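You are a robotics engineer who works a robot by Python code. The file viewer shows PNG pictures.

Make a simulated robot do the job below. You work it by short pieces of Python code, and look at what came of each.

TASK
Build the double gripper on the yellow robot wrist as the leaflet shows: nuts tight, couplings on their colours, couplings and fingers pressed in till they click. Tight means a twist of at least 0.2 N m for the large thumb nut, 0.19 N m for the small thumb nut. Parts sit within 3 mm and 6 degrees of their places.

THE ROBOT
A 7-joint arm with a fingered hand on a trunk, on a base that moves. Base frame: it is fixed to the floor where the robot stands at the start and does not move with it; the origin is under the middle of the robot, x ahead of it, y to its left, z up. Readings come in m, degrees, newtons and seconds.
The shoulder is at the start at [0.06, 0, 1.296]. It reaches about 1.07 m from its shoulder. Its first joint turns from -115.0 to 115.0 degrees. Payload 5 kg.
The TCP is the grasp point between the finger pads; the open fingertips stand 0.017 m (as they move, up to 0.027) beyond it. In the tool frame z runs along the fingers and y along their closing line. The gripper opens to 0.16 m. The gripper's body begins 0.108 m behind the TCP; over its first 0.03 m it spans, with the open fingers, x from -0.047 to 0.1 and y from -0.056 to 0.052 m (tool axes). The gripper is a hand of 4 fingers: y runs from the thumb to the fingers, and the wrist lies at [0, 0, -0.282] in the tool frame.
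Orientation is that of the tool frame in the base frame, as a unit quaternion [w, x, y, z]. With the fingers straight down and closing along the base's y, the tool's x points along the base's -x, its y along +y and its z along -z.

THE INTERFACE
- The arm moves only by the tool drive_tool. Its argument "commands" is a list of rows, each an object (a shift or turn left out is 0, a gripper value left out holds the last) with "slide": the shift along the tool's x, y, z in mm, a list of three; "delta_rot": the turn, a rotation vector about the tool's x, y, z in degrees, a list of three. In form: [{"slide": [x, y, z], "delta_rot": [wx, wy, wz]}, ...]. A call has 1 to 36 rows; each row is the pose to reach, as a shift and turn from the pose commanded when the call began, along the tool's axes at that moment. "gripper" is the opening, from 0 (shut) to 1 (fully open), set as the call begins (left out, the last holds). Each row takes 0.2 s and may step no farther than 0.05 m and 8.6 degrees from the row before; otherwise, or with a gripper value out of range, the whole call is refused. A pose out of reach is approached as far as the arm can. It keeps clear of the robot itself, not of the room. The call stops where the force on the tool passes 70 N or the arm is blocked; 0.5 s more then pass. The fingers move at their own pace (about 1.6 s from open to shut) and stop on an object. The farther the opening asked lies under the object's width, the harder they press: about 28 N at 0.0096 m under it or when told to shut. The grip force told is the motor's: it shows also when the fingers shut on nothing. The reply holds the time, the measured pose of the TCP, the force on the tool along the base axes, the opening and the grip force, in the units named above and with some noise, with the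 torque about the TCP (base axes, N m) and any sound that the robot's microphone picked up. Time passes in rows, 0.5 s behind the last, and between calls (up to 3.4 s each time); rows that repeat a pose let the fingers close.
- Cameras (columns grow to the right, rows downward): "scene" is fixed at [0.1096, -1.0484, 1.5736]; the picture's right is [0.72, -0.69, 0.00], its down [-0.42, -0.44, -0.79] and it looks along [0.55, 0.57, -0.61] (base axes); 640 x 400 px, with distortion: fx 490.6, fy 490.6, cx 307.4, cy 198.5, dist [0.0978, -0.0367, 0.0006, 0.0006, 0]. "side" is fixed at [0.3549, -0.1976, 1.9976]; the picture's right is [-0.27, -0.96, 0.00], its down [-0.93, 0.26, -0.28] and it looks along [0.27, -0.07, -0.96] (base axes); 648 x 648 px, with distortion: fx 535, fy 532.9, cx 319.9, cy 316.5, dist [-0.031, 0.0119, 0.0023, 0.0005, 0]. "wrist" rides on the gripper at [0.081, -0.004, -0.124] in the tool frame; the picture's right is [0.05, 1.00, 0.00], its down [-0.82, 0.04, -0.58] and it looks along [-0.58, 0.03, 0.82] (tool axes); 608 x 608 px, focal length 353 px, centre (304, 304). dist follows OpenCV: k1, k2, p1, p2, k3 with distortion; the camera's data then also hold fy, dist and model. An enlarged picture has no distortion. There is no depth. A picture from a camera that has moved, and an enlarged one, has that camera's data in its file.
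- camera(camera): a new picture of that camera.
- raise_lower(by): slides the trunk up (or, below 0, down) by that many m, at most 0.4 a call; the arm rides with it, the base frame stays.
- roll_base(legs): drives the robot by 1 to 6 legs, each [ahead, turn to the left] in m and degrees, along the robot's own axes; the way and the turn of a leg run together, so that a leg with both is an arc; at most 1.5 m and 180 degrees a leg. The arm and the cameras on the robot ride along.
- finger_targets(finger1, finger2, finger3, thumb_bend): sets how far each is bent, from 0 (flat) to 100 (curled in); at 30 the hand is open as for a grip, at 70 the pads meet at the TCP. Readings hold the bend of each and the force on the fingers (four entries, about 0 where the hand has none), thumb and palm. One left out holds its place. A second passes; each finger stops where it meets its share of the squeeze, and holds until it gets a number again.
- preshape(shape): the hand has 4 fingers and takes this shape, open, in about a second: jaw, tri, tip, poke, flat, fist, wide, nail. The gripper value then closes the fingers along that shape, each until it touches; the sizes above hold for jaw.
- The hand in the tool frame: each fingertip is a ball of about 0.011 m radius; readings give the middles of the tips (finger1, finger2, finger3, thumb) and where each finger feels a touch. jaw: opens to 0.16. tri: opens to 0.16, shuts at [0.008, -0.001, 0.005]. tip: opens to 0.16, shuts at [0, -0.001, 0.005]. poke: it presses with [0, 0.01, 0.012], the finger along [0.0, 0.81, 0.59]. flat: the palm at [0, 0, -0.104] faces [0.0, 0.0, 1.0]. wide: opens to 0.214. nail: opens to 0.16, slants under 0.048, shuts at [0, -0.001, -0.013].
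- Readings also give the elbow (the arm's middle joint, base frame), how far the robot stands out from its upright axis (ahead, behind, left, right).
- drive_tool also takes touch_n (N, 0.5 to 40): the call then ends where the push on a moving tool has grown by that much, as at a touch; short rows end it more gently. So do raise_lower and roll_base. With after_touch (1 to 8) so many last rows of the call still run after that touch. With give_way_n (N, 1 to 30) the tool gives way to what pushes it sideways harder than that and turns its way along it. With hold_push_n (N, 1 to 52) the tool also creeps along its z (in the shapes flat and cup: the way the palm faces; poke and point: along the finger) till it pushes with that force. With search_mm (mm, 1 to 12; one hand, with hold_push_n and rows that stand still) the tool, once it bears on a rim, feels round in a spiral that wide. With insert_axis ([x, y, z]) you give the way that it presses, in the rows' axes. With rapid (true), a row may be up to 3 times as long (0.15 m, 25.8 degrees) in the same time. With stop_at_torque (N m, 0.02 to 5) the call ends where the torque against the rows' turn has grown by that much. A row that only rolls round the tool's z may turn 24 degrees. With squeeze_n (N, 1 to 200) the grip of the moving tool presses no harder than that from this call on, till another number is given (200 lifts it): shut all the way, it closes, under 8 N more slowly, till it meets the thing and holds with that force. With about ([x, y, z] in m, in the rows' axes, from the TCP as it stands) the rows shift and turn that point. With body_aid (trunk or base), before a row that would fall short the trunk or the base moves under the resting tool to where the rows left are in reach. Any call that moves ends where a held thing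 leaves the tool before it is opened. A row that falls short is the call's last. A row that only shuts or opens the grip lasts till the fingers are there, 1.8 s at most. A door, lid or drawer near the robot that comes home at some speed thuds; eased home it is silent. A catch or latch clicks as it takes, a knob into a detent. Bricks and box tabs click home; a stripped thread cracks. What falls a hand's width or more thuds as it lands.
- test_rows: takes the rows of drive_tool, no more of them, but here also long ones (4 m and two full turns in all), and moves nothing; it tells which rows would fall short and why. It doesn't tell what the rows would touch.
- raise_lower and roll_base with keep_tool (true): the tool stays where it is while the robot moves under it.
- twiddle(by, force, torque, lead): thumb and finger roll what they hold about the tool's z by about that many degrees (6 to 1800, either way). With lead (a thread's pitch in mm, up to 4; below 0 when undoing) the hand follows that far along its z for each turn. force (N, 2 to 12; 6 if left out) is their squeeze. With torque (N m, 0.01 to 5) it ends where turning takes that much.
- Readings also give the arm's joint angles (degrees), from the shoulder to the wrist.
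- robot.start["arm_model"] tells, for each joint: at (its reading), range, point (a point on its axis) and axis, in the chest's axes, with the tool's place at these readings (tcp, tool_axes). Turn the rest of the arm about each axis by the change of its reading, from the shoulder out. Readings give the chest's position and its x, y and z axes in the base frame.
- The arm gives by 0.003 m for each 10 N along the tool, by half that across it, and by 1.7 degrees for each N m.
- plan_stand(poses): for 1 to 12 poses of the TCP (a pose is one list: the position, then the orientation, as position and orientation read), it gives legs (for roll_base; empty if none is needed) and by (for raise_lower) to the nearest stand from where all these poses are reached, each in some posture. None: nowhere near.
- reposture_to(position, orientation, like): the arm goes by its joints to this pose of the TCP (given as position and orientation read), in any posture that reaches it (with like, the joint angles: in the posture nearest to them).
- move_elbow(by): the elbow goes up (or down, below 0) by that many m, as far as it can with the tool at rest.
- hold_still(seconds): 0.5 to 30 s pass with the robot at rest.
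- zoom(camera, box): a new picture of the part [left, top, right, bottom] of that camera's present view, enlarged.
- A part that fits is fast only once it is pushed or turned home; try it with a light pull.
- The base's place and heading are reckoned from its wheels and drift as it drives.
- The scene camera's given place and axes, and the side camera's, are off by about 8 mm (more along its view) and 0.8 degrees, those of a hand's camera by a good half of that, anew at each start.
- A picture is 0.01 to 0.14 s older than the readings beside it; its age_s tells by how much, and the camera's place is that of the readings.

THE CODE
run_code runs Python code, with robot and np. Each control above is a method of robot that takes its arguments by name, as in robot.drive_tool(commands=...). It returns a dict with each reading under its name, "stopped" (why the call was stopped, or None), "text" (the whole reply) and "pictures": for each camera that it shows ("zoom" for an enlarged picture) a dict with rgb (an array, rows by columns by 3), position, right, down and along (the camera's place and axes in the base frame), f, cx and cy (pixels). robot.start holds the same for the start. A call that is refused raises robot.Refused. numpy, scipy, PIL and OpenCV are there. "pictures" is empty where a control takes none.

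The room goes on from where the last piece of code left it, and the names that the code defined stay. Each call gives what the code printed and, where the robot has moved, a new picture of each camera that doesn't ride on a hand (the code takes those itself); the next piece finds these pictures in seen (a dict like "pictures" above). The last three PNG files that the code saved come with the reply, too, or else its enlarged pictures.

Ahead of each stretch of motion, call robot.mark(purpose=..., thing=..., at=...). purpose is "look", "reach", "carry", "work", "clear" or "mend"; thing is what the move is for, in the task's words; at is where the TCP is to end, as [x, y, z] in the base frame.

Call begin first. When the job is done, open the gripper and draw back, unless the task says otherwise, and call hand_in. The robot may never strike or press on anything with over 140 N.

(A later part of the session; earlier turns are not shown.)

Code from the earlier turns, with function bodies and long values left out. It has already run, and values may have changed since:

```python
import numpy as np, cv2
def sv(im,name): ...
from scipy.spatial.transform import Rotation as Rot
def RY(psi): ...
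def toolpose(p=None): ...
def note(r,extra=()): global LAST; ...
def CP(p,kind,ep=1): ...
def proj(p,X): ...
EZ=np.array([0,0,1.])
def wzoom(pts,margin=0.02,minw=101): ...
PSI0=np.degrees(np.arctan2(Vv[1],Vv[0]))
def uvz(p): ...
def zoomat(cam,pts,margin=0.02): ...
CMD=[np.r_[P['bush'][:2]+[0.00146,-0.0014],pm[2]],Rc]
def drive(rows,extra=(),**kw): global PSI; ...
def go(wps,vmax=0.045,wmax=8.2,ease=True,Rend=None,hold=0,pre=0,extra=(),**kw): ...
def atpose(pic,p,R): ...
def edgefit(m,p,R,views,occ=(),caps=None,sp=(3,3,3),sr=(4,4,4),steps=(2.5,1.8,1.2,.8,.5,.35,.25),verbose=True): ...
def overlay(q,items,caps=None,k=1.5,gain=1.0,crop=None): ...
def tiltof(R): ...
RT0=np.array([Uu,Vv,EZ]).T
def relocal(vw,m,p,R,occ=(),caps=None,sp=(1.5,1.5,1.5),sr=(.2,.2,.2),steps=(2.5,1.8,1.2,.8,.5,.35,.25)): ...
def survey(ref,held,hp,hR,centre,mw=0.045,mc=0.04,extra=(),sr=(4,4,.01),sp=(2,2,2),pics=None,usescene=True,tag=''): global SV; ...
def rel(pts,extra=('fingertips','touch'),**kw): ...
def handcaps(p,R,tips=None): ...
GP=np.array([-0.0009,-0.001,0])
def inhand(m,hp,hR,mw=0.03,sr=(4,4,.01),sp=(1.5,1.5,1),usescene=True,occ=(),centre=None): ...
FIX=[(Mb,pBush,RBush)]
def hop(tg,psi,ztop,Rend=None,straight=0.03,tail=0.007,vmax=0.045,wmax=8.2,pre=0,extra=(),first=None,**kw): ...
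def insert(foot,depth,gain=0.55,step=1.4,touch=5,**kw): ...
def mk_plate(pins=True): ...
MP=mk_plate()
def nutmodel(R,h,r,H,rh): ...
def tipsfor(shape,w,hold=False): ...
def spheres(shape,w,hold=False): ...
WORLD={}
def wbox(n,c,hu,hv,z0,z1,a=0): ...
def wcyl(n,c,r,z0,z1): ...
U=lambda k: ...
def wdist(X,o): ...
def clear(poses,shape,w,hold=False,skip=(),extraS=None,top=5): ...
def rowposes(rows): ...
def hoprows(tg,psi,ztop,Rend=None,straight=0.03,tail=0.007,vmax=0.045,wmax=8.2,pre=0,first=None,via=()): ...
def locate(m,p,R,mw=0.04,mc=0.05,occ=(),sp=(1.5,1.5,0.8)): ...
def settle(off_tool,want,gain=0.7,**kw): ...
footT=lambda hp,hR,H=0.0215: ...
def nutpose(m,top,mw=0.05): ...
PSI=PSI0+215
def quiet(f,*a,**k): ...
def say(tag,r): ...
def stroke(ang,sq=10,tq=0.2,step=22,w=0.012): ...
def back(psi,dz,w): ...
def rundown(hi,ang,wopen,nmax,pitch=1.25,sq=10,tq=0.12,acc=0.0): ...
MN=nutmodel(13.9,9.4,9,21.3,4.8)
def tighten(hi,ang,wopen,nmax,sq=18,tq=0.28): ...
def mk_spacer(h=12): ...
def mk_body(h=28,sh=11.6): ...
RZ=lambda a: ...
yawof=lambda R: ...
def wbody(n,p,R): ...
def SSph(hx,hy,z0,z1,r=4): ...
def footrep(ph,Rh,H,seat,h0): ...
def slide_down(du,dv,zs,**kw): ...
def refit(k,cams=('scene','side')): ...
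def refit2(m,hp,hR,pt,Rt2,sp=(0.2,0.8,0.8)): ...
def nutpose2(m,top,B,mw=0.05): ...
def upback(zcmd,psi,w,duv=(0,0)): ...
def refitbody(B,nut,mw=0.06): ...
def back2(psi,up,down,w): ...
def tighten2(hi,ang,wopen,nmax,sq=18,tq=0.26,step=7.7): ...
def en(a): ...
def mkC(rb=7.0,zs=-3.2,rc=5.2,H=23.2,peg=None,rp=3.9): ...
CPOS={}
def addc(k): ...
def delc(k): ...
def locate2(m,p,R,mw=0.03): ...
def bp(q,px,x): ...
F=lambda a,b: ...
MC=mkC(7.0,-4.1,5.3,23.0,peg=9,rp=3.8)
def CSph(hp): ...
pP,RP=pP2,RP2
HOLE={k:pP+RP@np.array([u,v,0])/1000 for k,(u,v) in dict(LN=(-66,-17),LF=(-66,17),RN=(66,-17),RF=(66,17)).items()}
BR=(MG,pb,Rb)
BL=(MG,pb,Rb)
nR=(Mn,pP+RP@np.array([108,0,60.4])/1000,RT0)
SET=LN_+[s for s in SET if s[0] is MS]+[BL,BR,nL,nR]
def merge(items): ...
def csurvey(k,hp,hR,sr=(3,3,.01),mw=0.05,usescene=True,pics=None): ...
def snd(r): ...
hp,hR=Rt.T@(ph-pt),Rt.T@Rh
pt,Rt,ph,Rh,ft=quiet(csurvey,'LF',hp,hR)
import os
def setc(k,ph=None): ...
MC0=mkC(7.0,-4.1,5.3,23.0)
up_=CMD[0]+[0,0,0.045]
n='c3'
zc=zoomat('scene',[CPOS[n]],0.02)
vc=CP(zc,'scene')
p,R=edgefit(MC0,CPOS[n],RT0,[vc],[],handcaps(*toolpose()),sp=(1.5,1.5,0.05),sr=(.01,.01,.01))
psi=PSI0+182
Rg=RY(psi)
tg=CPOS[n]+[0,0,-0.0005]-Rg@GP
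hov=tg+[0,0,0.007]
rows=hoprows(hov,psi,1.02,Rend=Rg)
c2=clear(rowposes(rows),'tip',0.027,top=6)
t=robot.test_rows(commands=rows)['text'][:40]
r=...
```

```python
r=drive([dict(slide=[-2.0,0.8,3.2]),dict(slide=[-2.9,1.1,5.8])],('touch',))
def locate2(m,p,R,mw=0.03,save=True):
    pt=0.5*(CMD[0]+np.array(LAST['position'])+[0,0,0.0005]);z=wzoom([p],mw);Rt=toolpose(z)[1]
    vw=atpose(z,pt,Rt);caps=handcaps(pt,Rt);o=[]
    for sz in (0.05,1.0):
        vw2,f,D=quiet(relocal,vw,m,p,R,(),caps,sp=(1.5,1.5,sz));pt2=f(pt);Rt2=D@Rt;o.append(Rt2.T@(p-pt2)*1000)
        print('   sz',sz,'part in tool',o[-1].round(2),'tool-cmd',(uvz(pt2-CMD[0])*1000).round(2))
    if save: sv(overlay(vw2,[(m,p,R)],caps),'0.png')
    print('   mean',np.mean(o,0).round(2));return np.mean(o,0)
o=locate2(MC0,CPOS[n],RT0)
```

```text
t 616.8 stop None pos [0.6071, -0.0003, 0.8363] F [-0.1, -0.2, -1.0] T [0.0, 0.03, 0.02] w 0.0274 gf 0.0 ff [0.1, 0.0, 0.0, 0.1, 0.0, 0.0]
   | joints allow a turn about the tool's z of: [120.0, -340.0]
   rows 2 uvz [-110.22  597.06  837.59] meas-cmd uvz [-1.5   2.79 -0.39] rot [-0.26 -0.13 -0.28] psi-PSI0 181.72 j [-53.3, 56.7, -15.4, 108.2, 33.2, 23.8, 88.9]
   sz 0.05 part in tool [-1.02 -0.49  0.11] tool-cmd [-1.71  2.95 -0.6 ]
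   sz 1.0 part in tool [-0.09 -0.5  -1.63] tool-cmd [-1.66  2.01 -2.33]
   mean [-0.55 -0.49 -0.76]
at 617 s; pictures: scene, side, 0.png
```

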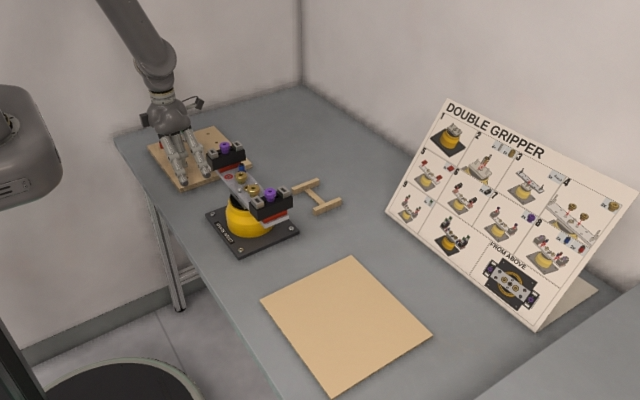

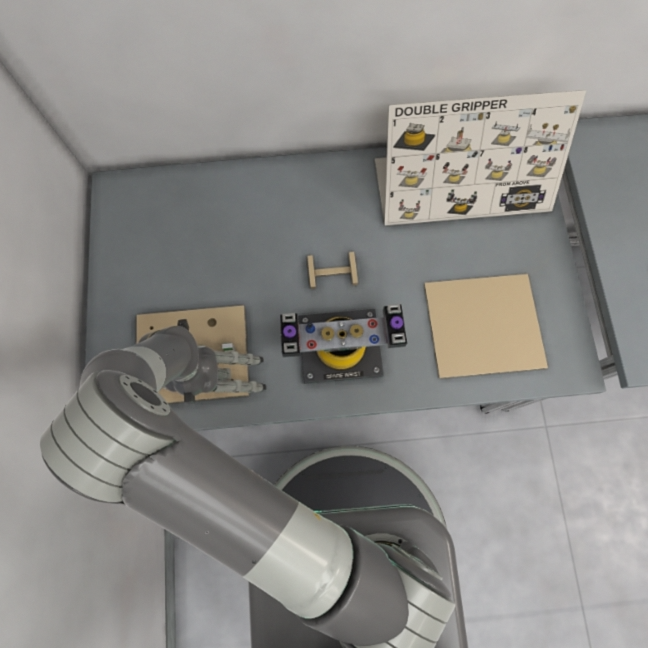

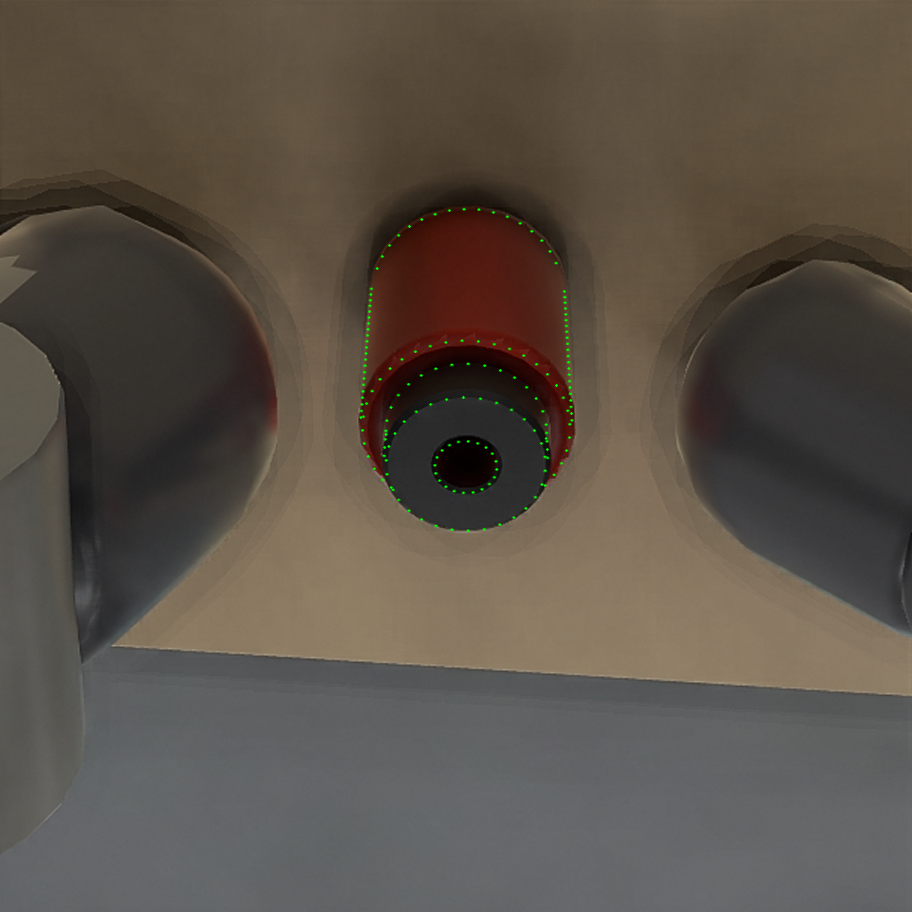

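```python
r=drive([dict(slide=[0,0.3,1.3])],())
robot.mark(purpose='carry',thing='red coupling',at=[float(x) for x in HOLE['RF']+[0,0,0.021]])
r=drive([dict(slide=[0,0,0])]+[dict(slide=[0,0,-z]) for z in (2,6,12,22,36)],('touch','fingertips'),gripper=0.0,squeeze_n=16)
hp,hR=inhand(MC,np.array([-0.0007,-0.001,-0.003]),CMD[1].T@RT0,mw=0.035,centre=np.array([0,0,0.012]),usescene=False,sp=(1,1,0.4),sr=(2,2,.01))
WORLD.pop('c3',None)
psi=PSI0+270;Rg=RY(psi)
hov=HOLE['RF']+[0,0,0.032+0.0045]-Rg@hp
rows=hoprows(hov,psi,1.028,Rend=Rg)
print(len(rows),clear(rowposes(rows),'tip',0.012,hold=True,extraS=CSph(hp),top=6))
print(robot.test_rows(commands=rows)['text'][:40])
```

```text
t 617.4 stop None pos [0.6055, -0.0013, 0.8338] F [0.5, -0.5, -0.4] T [0.01, -0.01, 0.03] w 0.0274 gf 0.0 ff [0.1, 0.0, 0.0, 0.0, 0.0, 0.0]
   | joints allow a turn about the tool's z of: [120.0, -340.0]
   rows 1 uvz [-110.59  596.42  835.23] meas-cmd uvz [-2.17  2.14 -1.44] rot [-0.16 -0.06 -0.27] psi-PSI0 181.73 j [-53.0, 56.9, -15.2, 108.2, 33.4, 23.4, 88.7]
t 619.9 stop None pos [0.6055, -0.002, 0.8722] F [0.0, -0.3, -0.4] T [-0.01, 0.01, -0.04] w 0.0121 gf 15.6 ff [0.0, 14.0, 0.0, 0.0, 13.8, 0.0]
   | fingertips: [[0.0295, 0.095, 0.0034], [0.0003, 0.0143, 0.006], [-0.0302, 0.0958, 0.0043], [0.0002, -0.0181, 0.0037]]
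   | touch: [-, [0.0012, 0.0061, 0.0043], -, [0.0011, -0.0081, 0.0039]]
   | joints allow a turn about the tool's z of: [120.0, -340.0]
   rows 6 uvz [-109.1   594.99  871.38] meas-cmd uvz [-0.68  0.71 -1.3 ] rot [-0.19 -0.12 -0.27] psi-PSI0 181.73 j [-55.2, 52.2, -17.8, 110.6, 31.2, 26.8, 89.2]
   fit d [0.88 0.06 0.19] [0.92 3.17 0.  ] sd [0.05 0.22 0.33] [0.24 0.26 0.01] n [105] inl 0.41
   in tool [-0.67 -0.12 -3.19] axis in tool deg [-1.03  3.13] tilt uv [ 3.05 -0.74]
20 [('plate', (4.3, 'held', 60)), ('bR', (9.1, 'th0', 49)), ('nutR', (10.5, 'th0', 60)), ('spR', (14.1, 'th0', 60)), ('nR', (15.5, 'th0', 49)), ('bRsN', (15.6, 'th1', 60))]
every row is in reach
fingertips at the
at 620 s; pictures: scene, side, 0.png, 1.png
```

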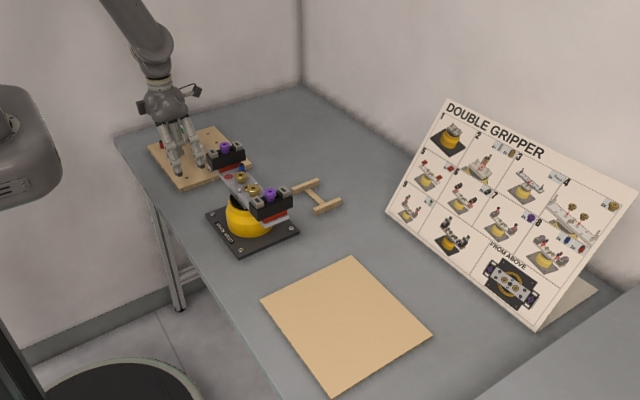

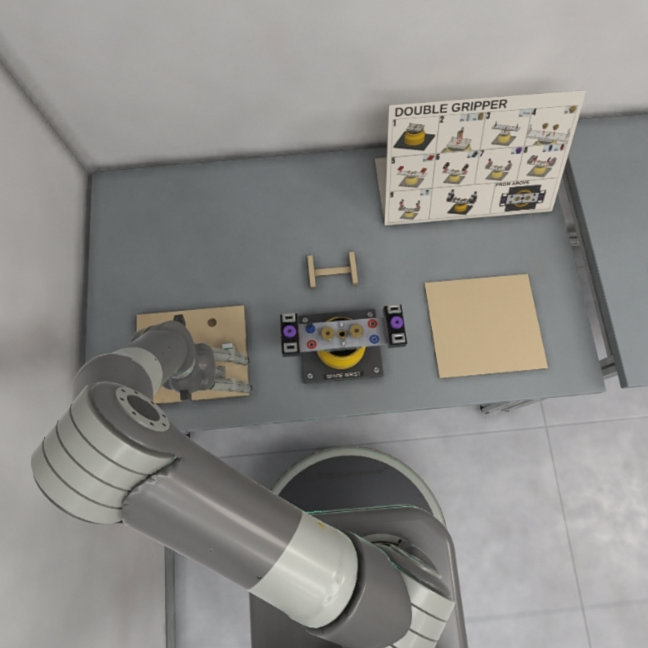

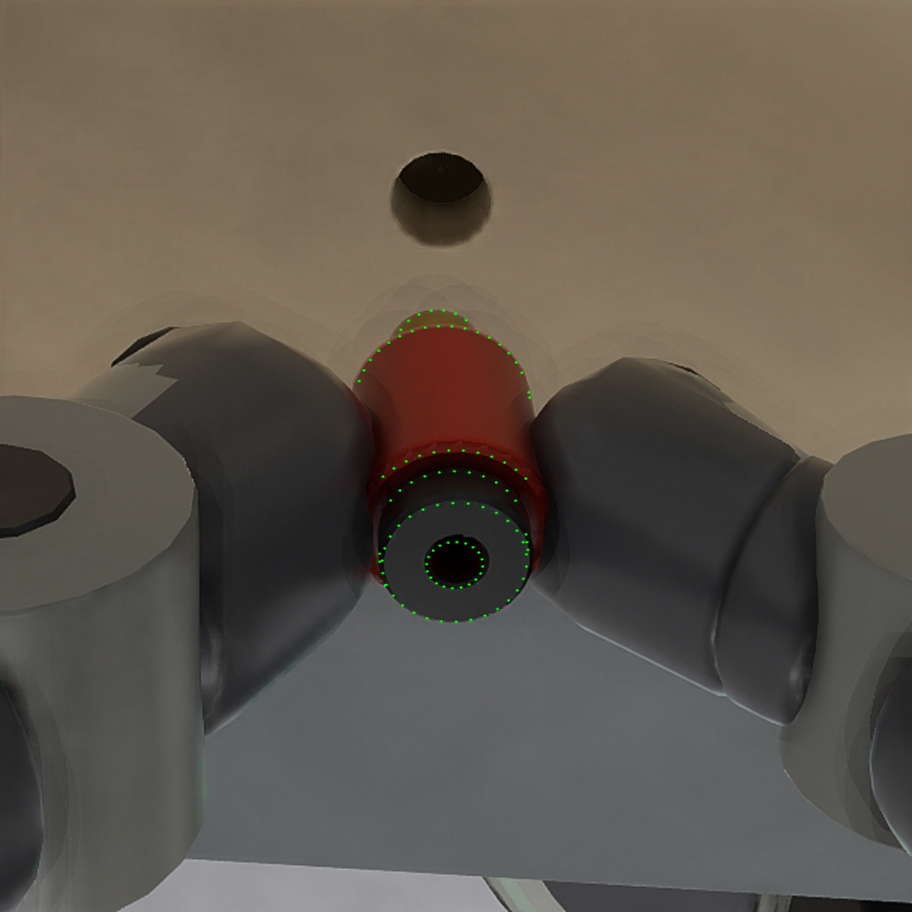

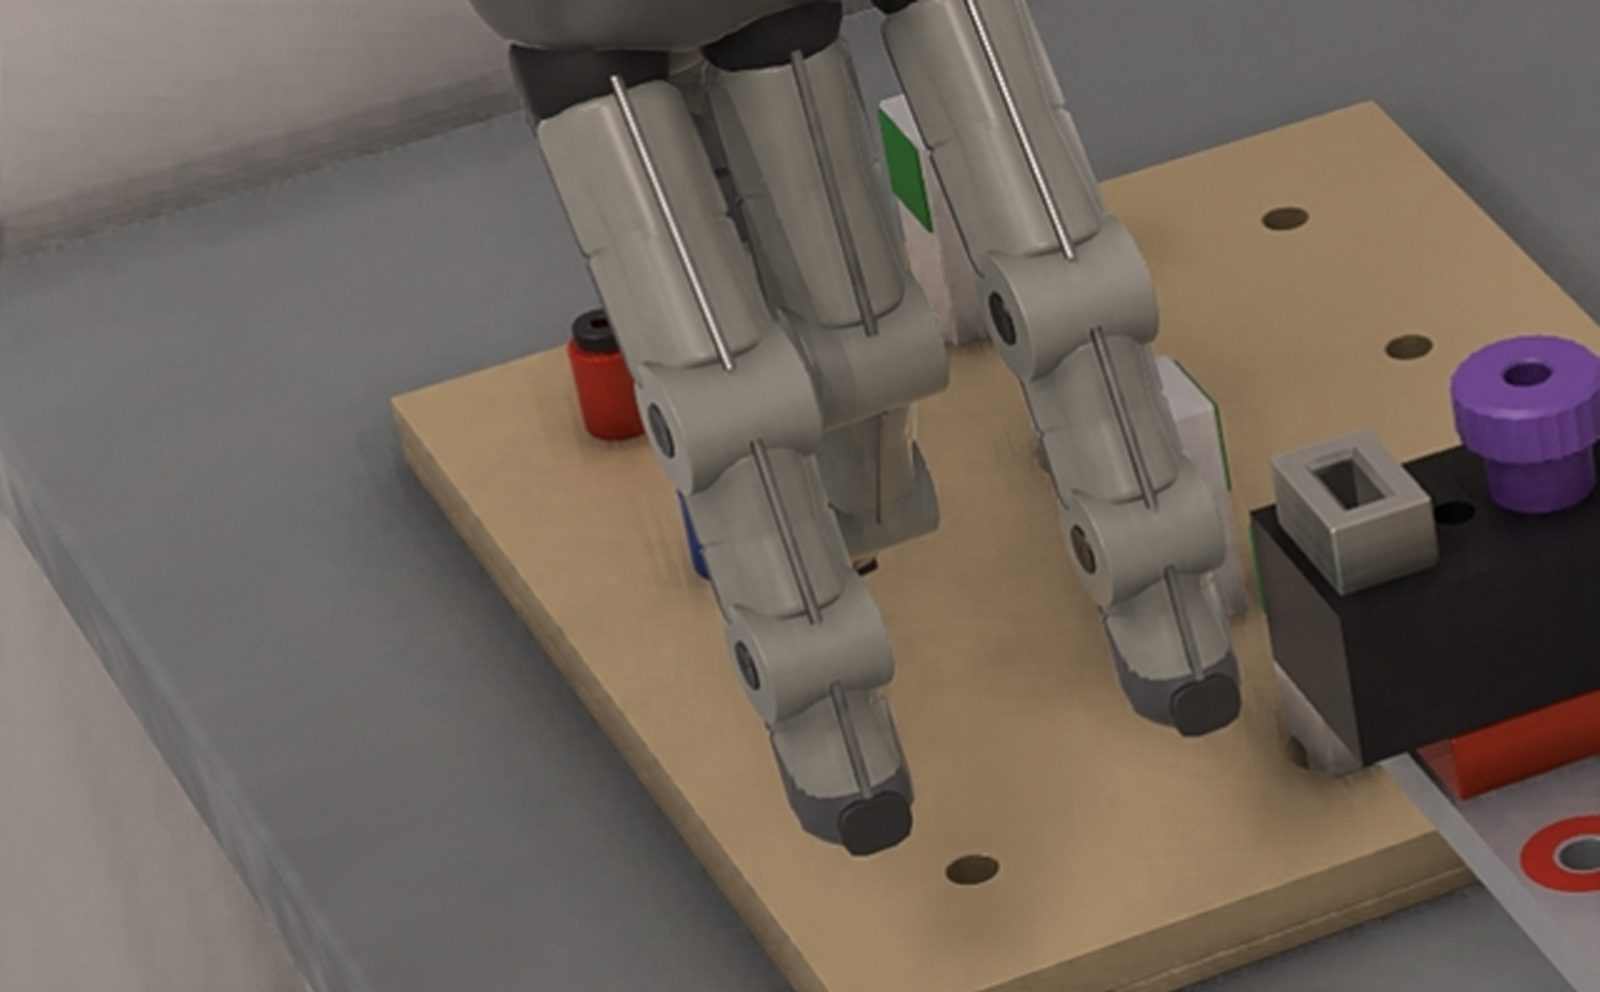

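```python
def uprt(Rg,hR,g=1.0):
    a=Rg@hR[:,2];w=np.cross(a,EZ);return Rot.from_rotvec(w/np.linalg.norm(w)*np.arcsin(np.linalg.norm(w))*g).as_matrix()@Rg
Rg=uprt(RY(psi),hR,0.8)
hov=HOLE['RF']+[0,0,0.0045]-Rg@(hp-hR[:,2]*0.032)
rows=hoprows(hov,psi,1.028,Rend=Rg,vmax=0.043)
c=clear(rowposes(rows),'tip',0.012,hold=True,extraS=CSph(hp),top=4);print(len(rows),c)
if c[1][1][0]>7:
    r=drive(rows,('touch',))
    pt,Rt,ph,Rh,ft=csurvey('RF',hp,hR)
```

```text
20 [('plate', (4.4, 'held', 60)), ('bR', (8.9, 'th0', 60)), ('nutR', (10.5, 'th0', 60)), ('spR', (13.5, 'th0', 60))]
t 624.2 stop None pos [0.6106, -0.3835, 0.9423] F [0.4, 0.7, 0.3] T [0.02, -0.01, -0.01] w 0.0121 gf 16.0 ff [0.0, 13.5, 0.0, 0.1, 13.4, 0.0]
   | touch: [-, [0.0011, 0.0068, 0.0049], -, [0.003, -0.0083, 0.0041]]
   | joints allow a turn about the tool's z of: [260.0, -200.0]
   rows 20 uvz [265.2  673.19 942.72] meas-cmd uvz [-0.31 -0.75 -0.82] rot [ 0.1  -0.16 -0.24] psi-PSI0 269.79 j [3.2, 37.9, -4.5, 121.0, 1.6, 21.5, -19.0]
   fit d [-0.18  0.88  1.99] [ 0.48  0.03 -0.36] sd [0.09 0.12 0.19] [0.12 0.16 0.1 ] n [276] inl 0.54
   tool - cmd [-0.39 -1.82 -2.3 ] - reading [ 0.52  1.39 -1.07] rot [-0.38 -0.19  0.12]
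   fit d [ 0.2   0.21 -0.46] [-0.17  0.16  0.  ] sd [0.06 0.13 0.2 ] [0.25 0.28 0.01] n [93, 22] inl 0.41
   in tool [-0.46  0.06 -2.72] tilt uv [-0.15  1.17] yaw 88.12
   peg tip - hole [-0.4  -1.91  1.74] top - hole [-0.48 -1.25 33.74] tcp z above plate 31.01
at 624 s; pictures: scene, side, 0.png, 1.png
```

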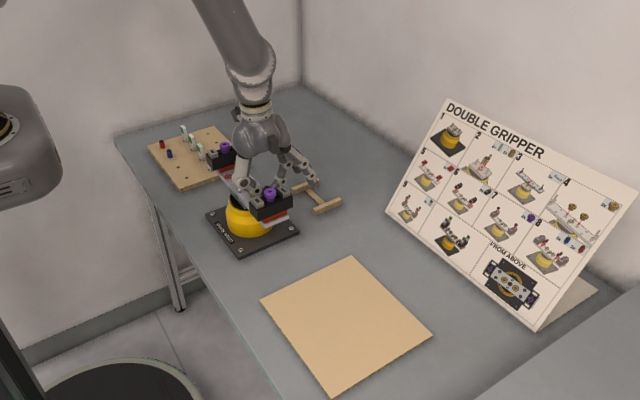

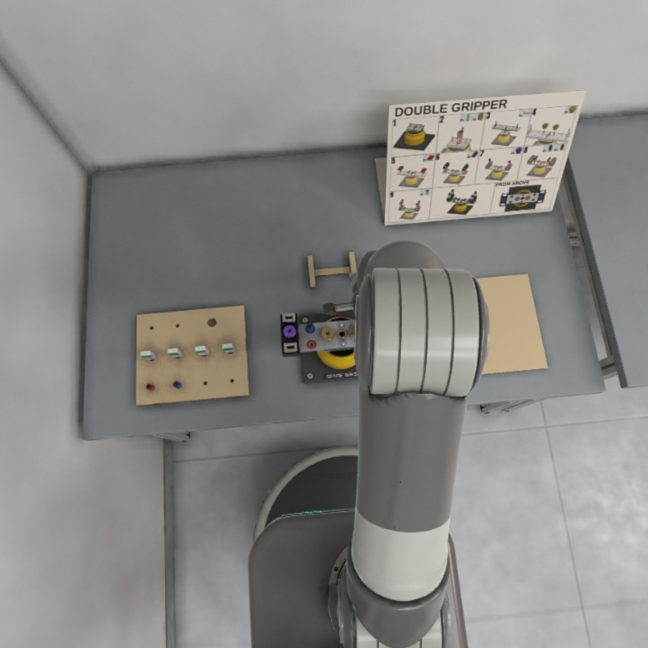

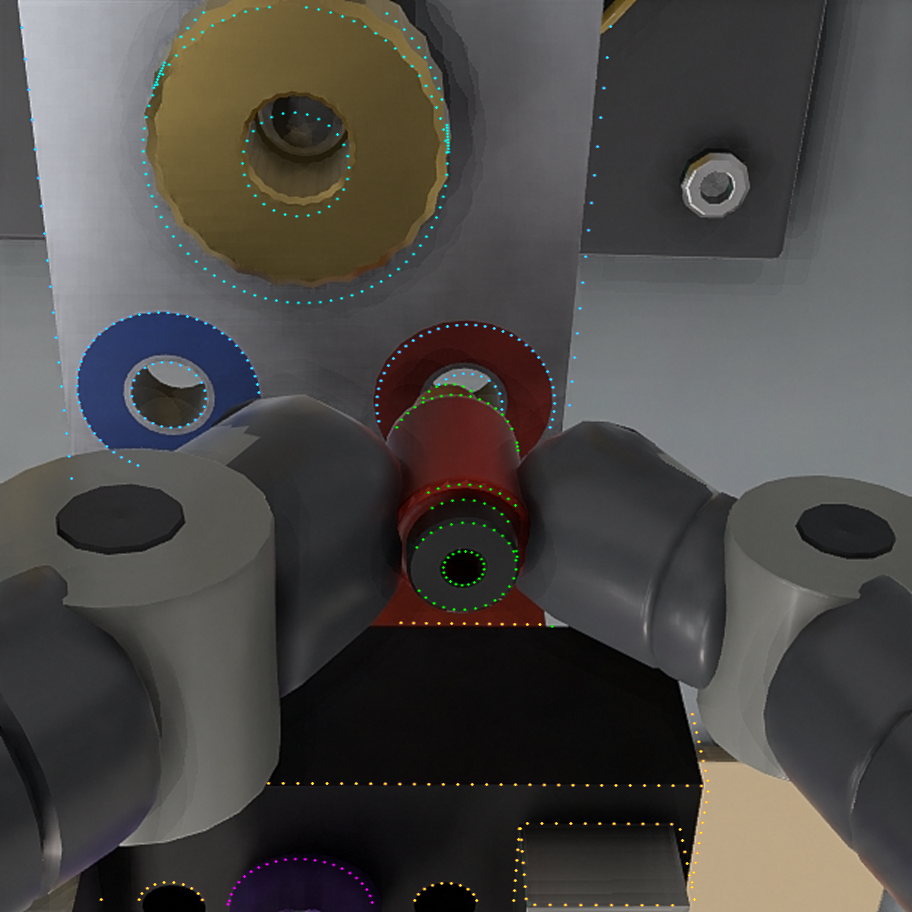

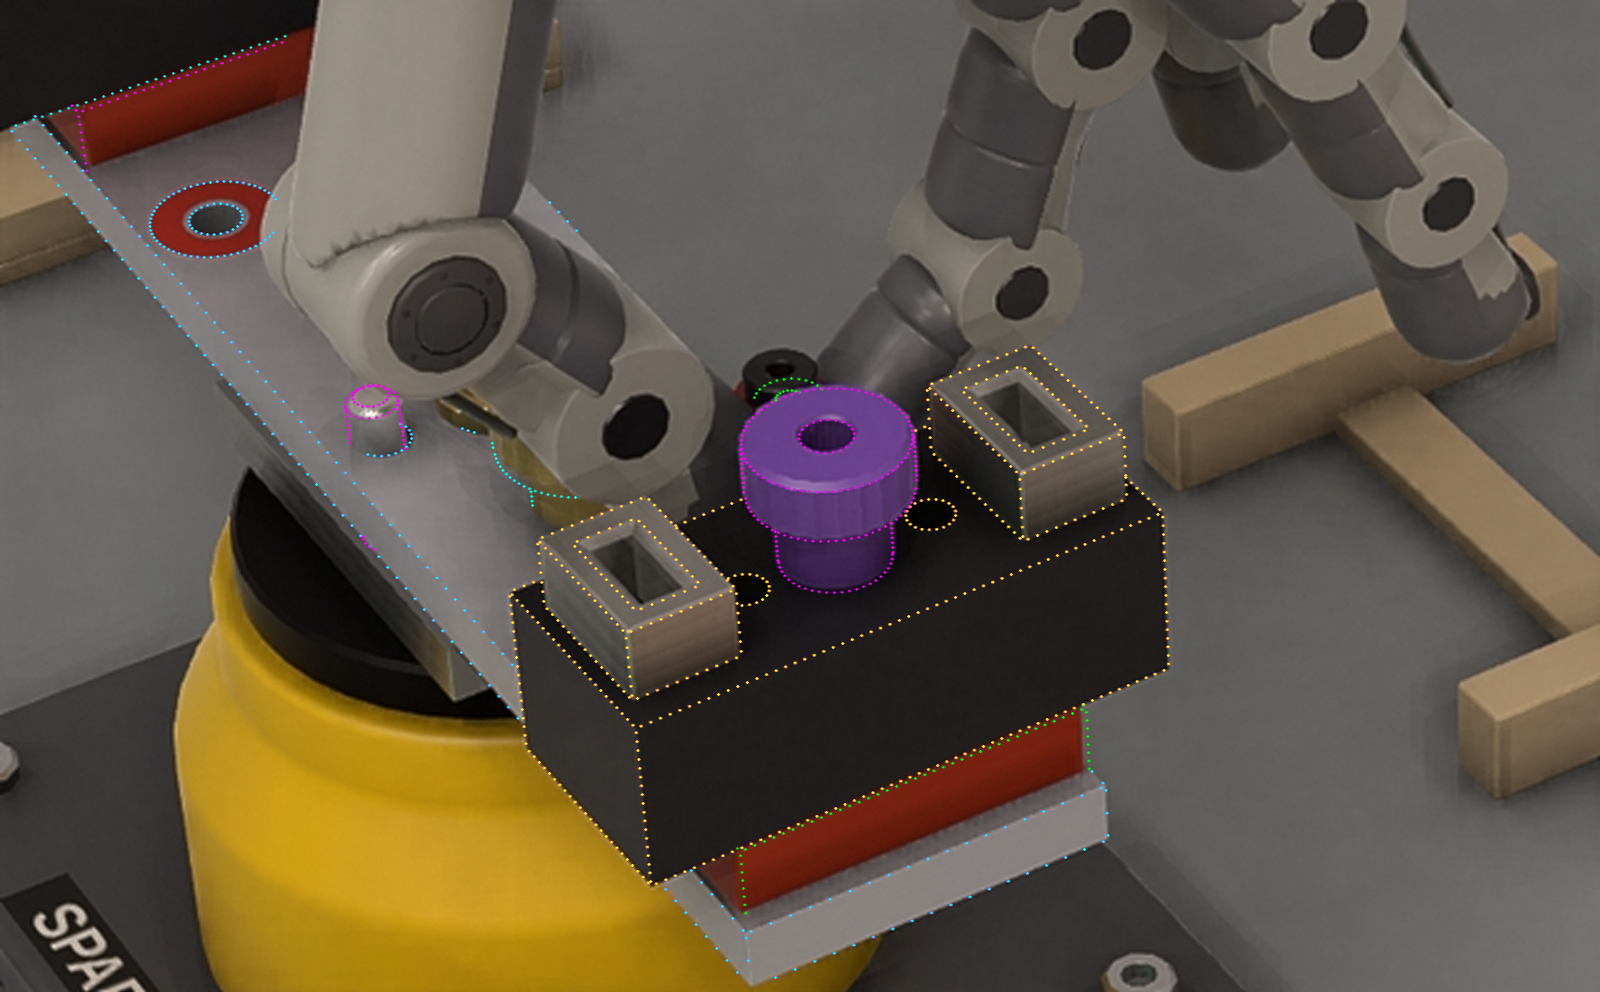

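```python
def csurvey(k,hp,hR,sr=(2,2,.01),mw=0.05,usescene=True,pics=None,withbody=True,m=None):
    global SV
    m=m or MC;B=BL if k[0]=='L' else BR;h0=HOLE[k];c=h0+[0,0,0.014]
    z,zc=pics or (wzoom([c],mw),zoomat('scene',[c],0.035))
    pt,Rt=toolpose(z);pt=0.5*(CMD[0]+np.array(LAST['position'])+[0,0,0.0008]);vw=atpose(z,pt,Rt);vc=CP(zc,'scene');caps=handcaps(pt,Rt)
    ex=[(MP,pP,RP)]+SET+FIX;it=[(m,pt+Rt@hp,Rt@hR)]
    vw,f,D=relocal(vw,MP,pP,RP,it+SET+FIX,caps,sp=(2,2,1.0),sr=(.1,.1,.15),steps=(4,3,2.5,1.8,1.2,.8,.5,.35));pt=f(pt);Rt=D@Rt;caps=handcaps(pt,Rt);it=[(m,pt+Rt@hp,Rt@hR)]
    if withbody:
        vw,f,D=relocal(vw,merge([(MP,pP,RP),B]),pP,RP,it+ex,caps,sp=(.6,.6,.6),sr=(.1,.1,.1),steps=(.8,.5,.35,.25));pt=f(pt);Rt=D@Rt;caps=handcaps(pt,Rt)
    print('   tool - cmd',(uvz(pt-CMD[0])*1000).round(2),'- reading',(uvz(pt-LAST['position'])*1000).round(2))
    ph,Rh=edgefit(m,pt+Rt@hp,Rt@hR,[vw,vc] if usescene else [vw],ex,caps,sp=(1.2,1.2,1.2) if usescene else (1,1,.3),sr=sr)
    foot=ph-Rh[:,2]*0.032
    print('   in tool',(Rt.T@(ph-pt)*1000).round(2),'tilt',tiltof(Rh),'| peg tip - hole',(uvz(foot-h0)*1000).round(2),'top - hole',(uvz(ph-h0)*1000).round(2))
    al=[(m,ph,Rh)]+ex;sv(overlay(vw,al,caps),'0.png');sv(overlay(vc,al,caps,k=2.5),'1.png')
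    SV=dict(vw=vw,vc=vc,caps=caps,pics=(z,zc))
    return pt,Rt,ph,Rh,uvz(foot-h0)*1000
SET=[s for s in SET if not(s[0] is MN and uvz(s[1])[0]>0.2)]+[(MN,pP+RP@np.array([29.8,-0.2,20.6])/1000,RT0)]
pt,Rt,ph,Rh,ft=csurvey('RF',hp,hR,pics=SV['pics'])
```

```text
fit d [ 0.52  0.14 -0.04] [-0.02 -0.01  0.1 ] sd [0.11 0.09 0.23] [0.1  0.1  0.09] n [152] inl 0.81
   fit d [ 0.1   0.   -0.17] [ 0.07  0.03 -0.05] sd [0.08 0.07 0.17] [0.08 0.09 0.06] n [288] inl 0.53
   tool - cmd [-1.07 -1.76 -0.02] - reading [-0.16  1.44  1.22]
   fit d [ 0.2   0.2  -0.47] [-0.16  0.19  0.  ] sd [0.06 0.09 0.12] [0.24 0.27 0.01] n [93, 40] inl 0.5
   in tool [-0.47  0.06 -2.72] tilt [-0.12  0.77] | peg tip - hole [-1.09 -1.65  4.02] top - hole [-1.15 -1.22 36.02]
at 624 s; pictures: 0.png, 1.png
```

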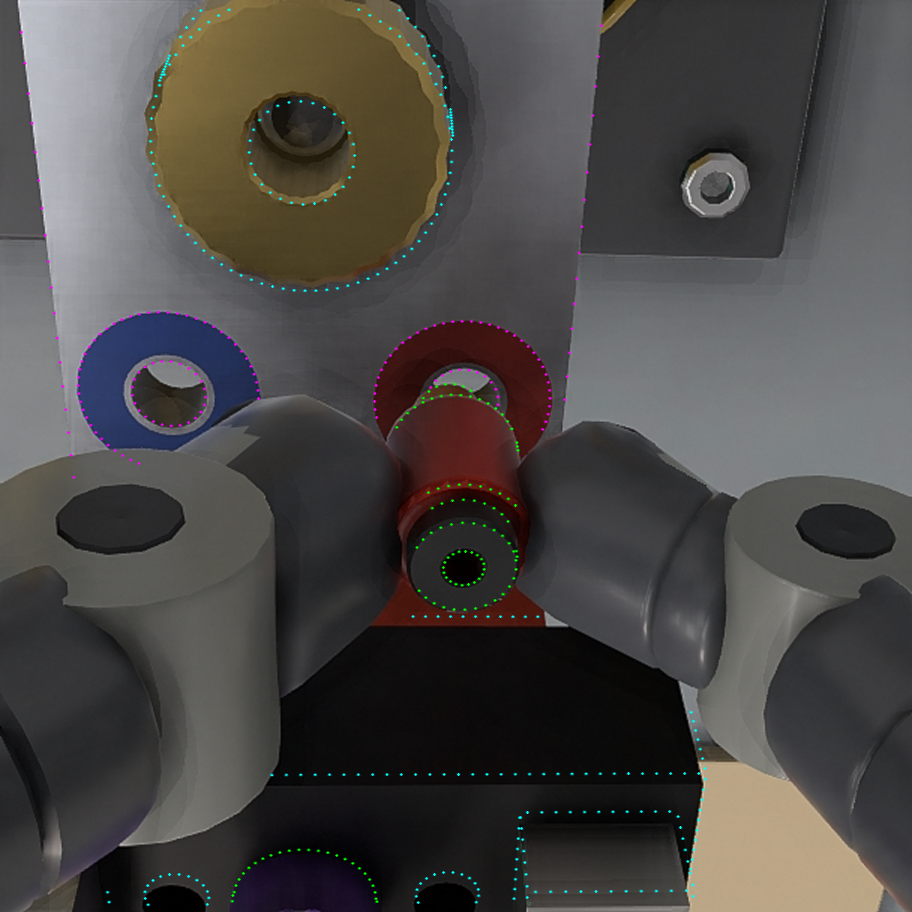

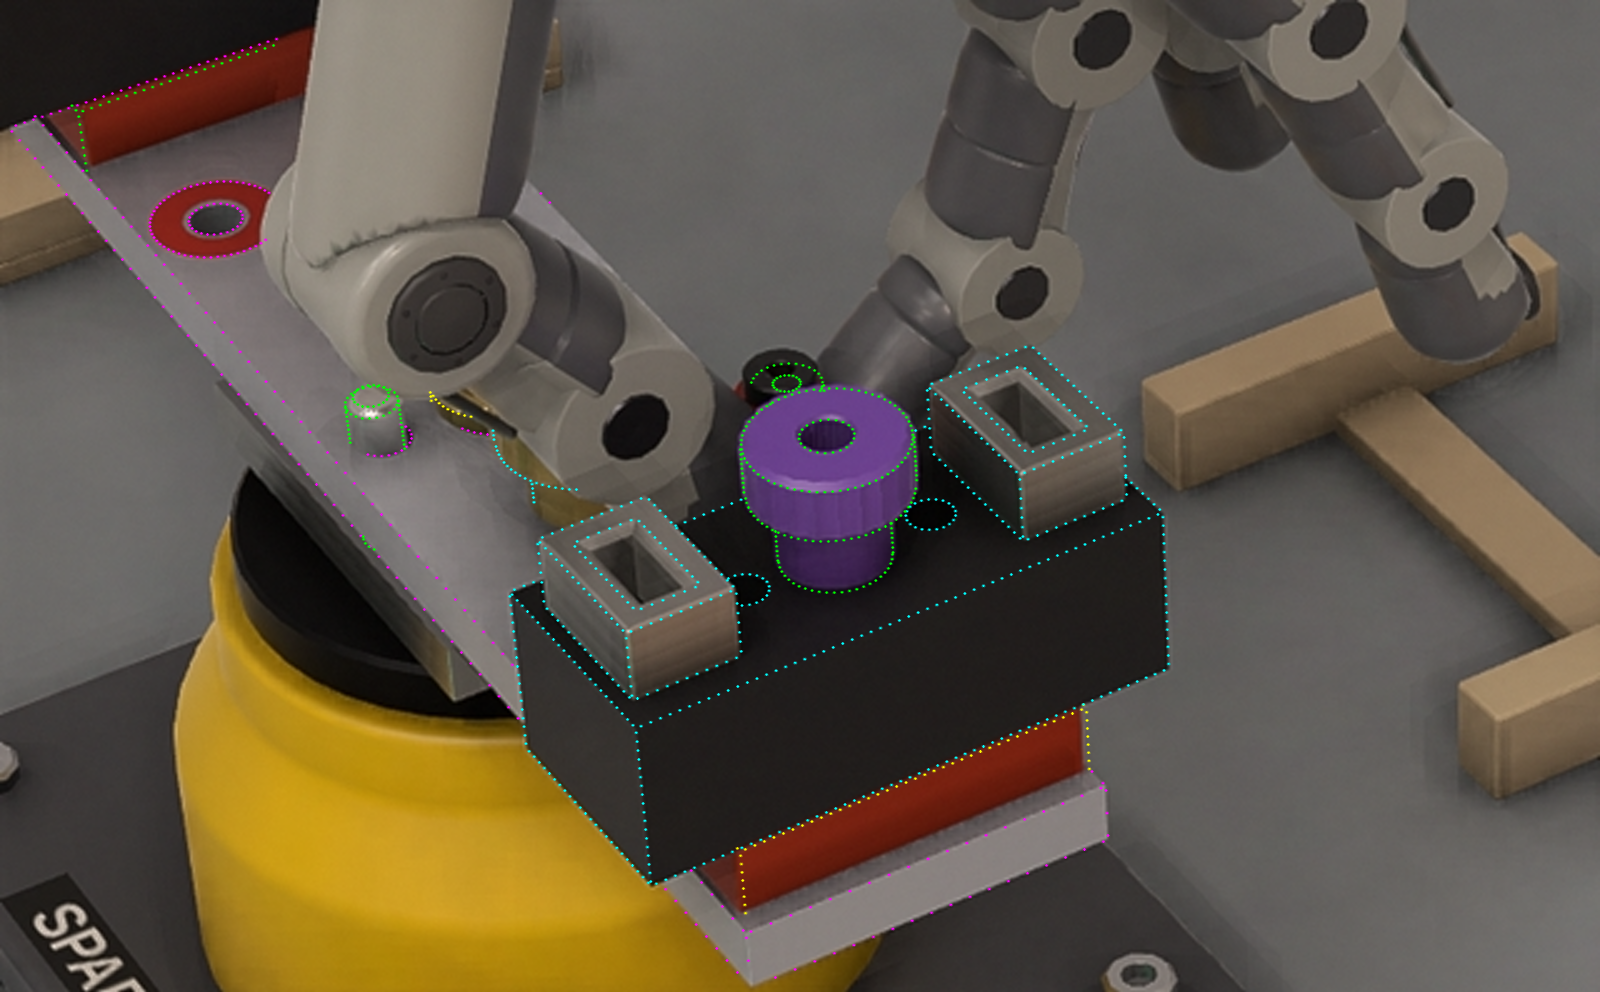

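```python
hp=np.array([0.0008,-0.0002,-0.0046])
pt,Rt,ph,Rh,ft=csurvey('RF',hp,hR,pics=SV['pics'],withbody=False)
im=overlay(SV['vc'],[(MC,ph,Rh),BR,nR],SV['caps'],k=6);c=proj(SV['vc'],ph[None])[0]*6;x,y=int(c[0]),int(c[1]);sv(im[y-250:y+350,x-400:x+400],'1.png')
```

```text
fit d [ 0.51  0.14 -0.03] [-0.02 -0.02  0.1 ] sd [0.11 0.09 0.23] [0.1  0.1  0.09] n [149] inl 0.81
   tool - cmd [-0.93 -1.86 -0.2 ] - reading [-0.03  1.34  1.04]
   fit d [ 0.12 -0.    0.24] [-0.38  0.2   0.  ] sd [0.05 0.07 0.09] [0.23 0.27 0.01] n [107, 56] inl 0.59
   in tool [ 0.79 -0.06 -4.83] tilt [-0.31  0.73] | peg tip - hole [-2.14 -1.94  5.92] top - hole [-2.31 -1.53 37.92]
at 624 s; pictures: 0.png, 1.png
```

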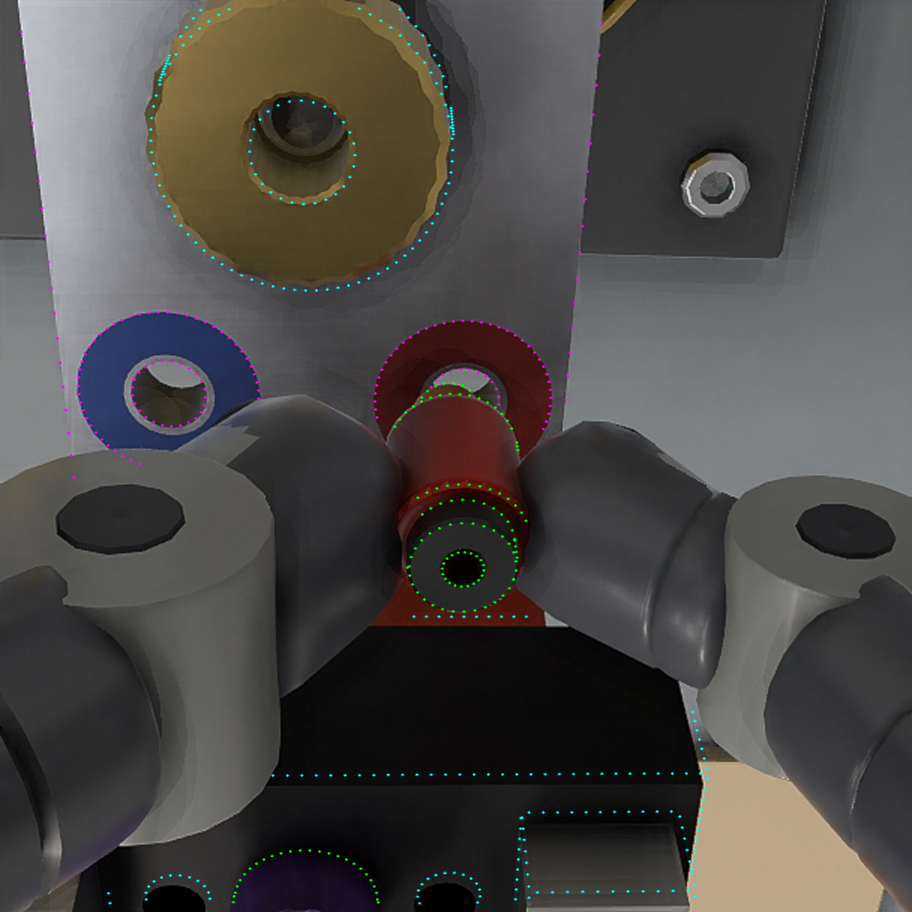

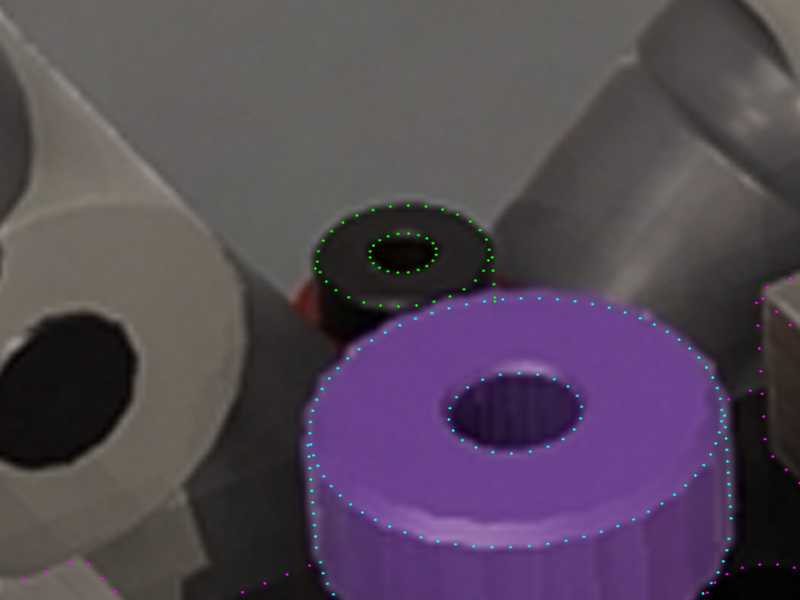

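```python
hp,hR=Rt.T@(ph-pt),Rt.T@Rh
r=rel([(1.0,0.9,-1.5),(1.6,1.35,-3.8)],extra=('touch',))
pt,Rt,ph,Rh,ft=csurvey('RF',hp,hR,withbody=False)
```

```text
t 624.8 stop None pos [0.6128, -0.3865, 0.9378] F [-0.1, 0.2, -0.5] T [-0.01, 0.03, 0.01] w 0.0121 gf 16.2 ff [0.0, 13.4, 0.0, 0.0, 13.5, 0.1]
   | touch: [-, [0.0016, 0.0064, 0.0053], -, [0.002, -0.0082, 0.0045]]
   | joints allow a turn about the tool's z of: [260.0, -200.0]
   rows 2 uvz [266.95 673.09 937.98] meas-cmd uvz [-0.17 -2.2  -1.76] rot [ 0.13 -0.06 -0.33] psi-PSI0 269.69 j [3.6, 38.6, -4.3, 120.6, 1.7, 21.2, -19.2]
   cmd moved [ 1.6   1.35 -3.8 ] reading uvz [267.2 673.4 937.8]
   fit d [ 0.51  0.79 -0.25] [-0.01 -0.01  0.05] sd [0.11 0.09 0.22] [0.1  0.1  0.09] n [152] inl 0.84
   tool - cmd [-0.47 -1.77 -0.33] - reading [-0.51  0.07  1.61]
   fit d [0.09 0.09 0.06] [-0.08  0.25 -0.  ] sd [0.05 0.09 0.13] [0.23 0.27 0.01] n [108, 30] inl 0.62
   in tool [ 0.88  0.03 -4.89] tilt [-0.29  0.95] | peg tip - hole [-0.17 -0.53  2.06] top - hole [-0.34 -0.   34.06]
at 625 s; pictures: scene, side, 0.png, 1.png
```

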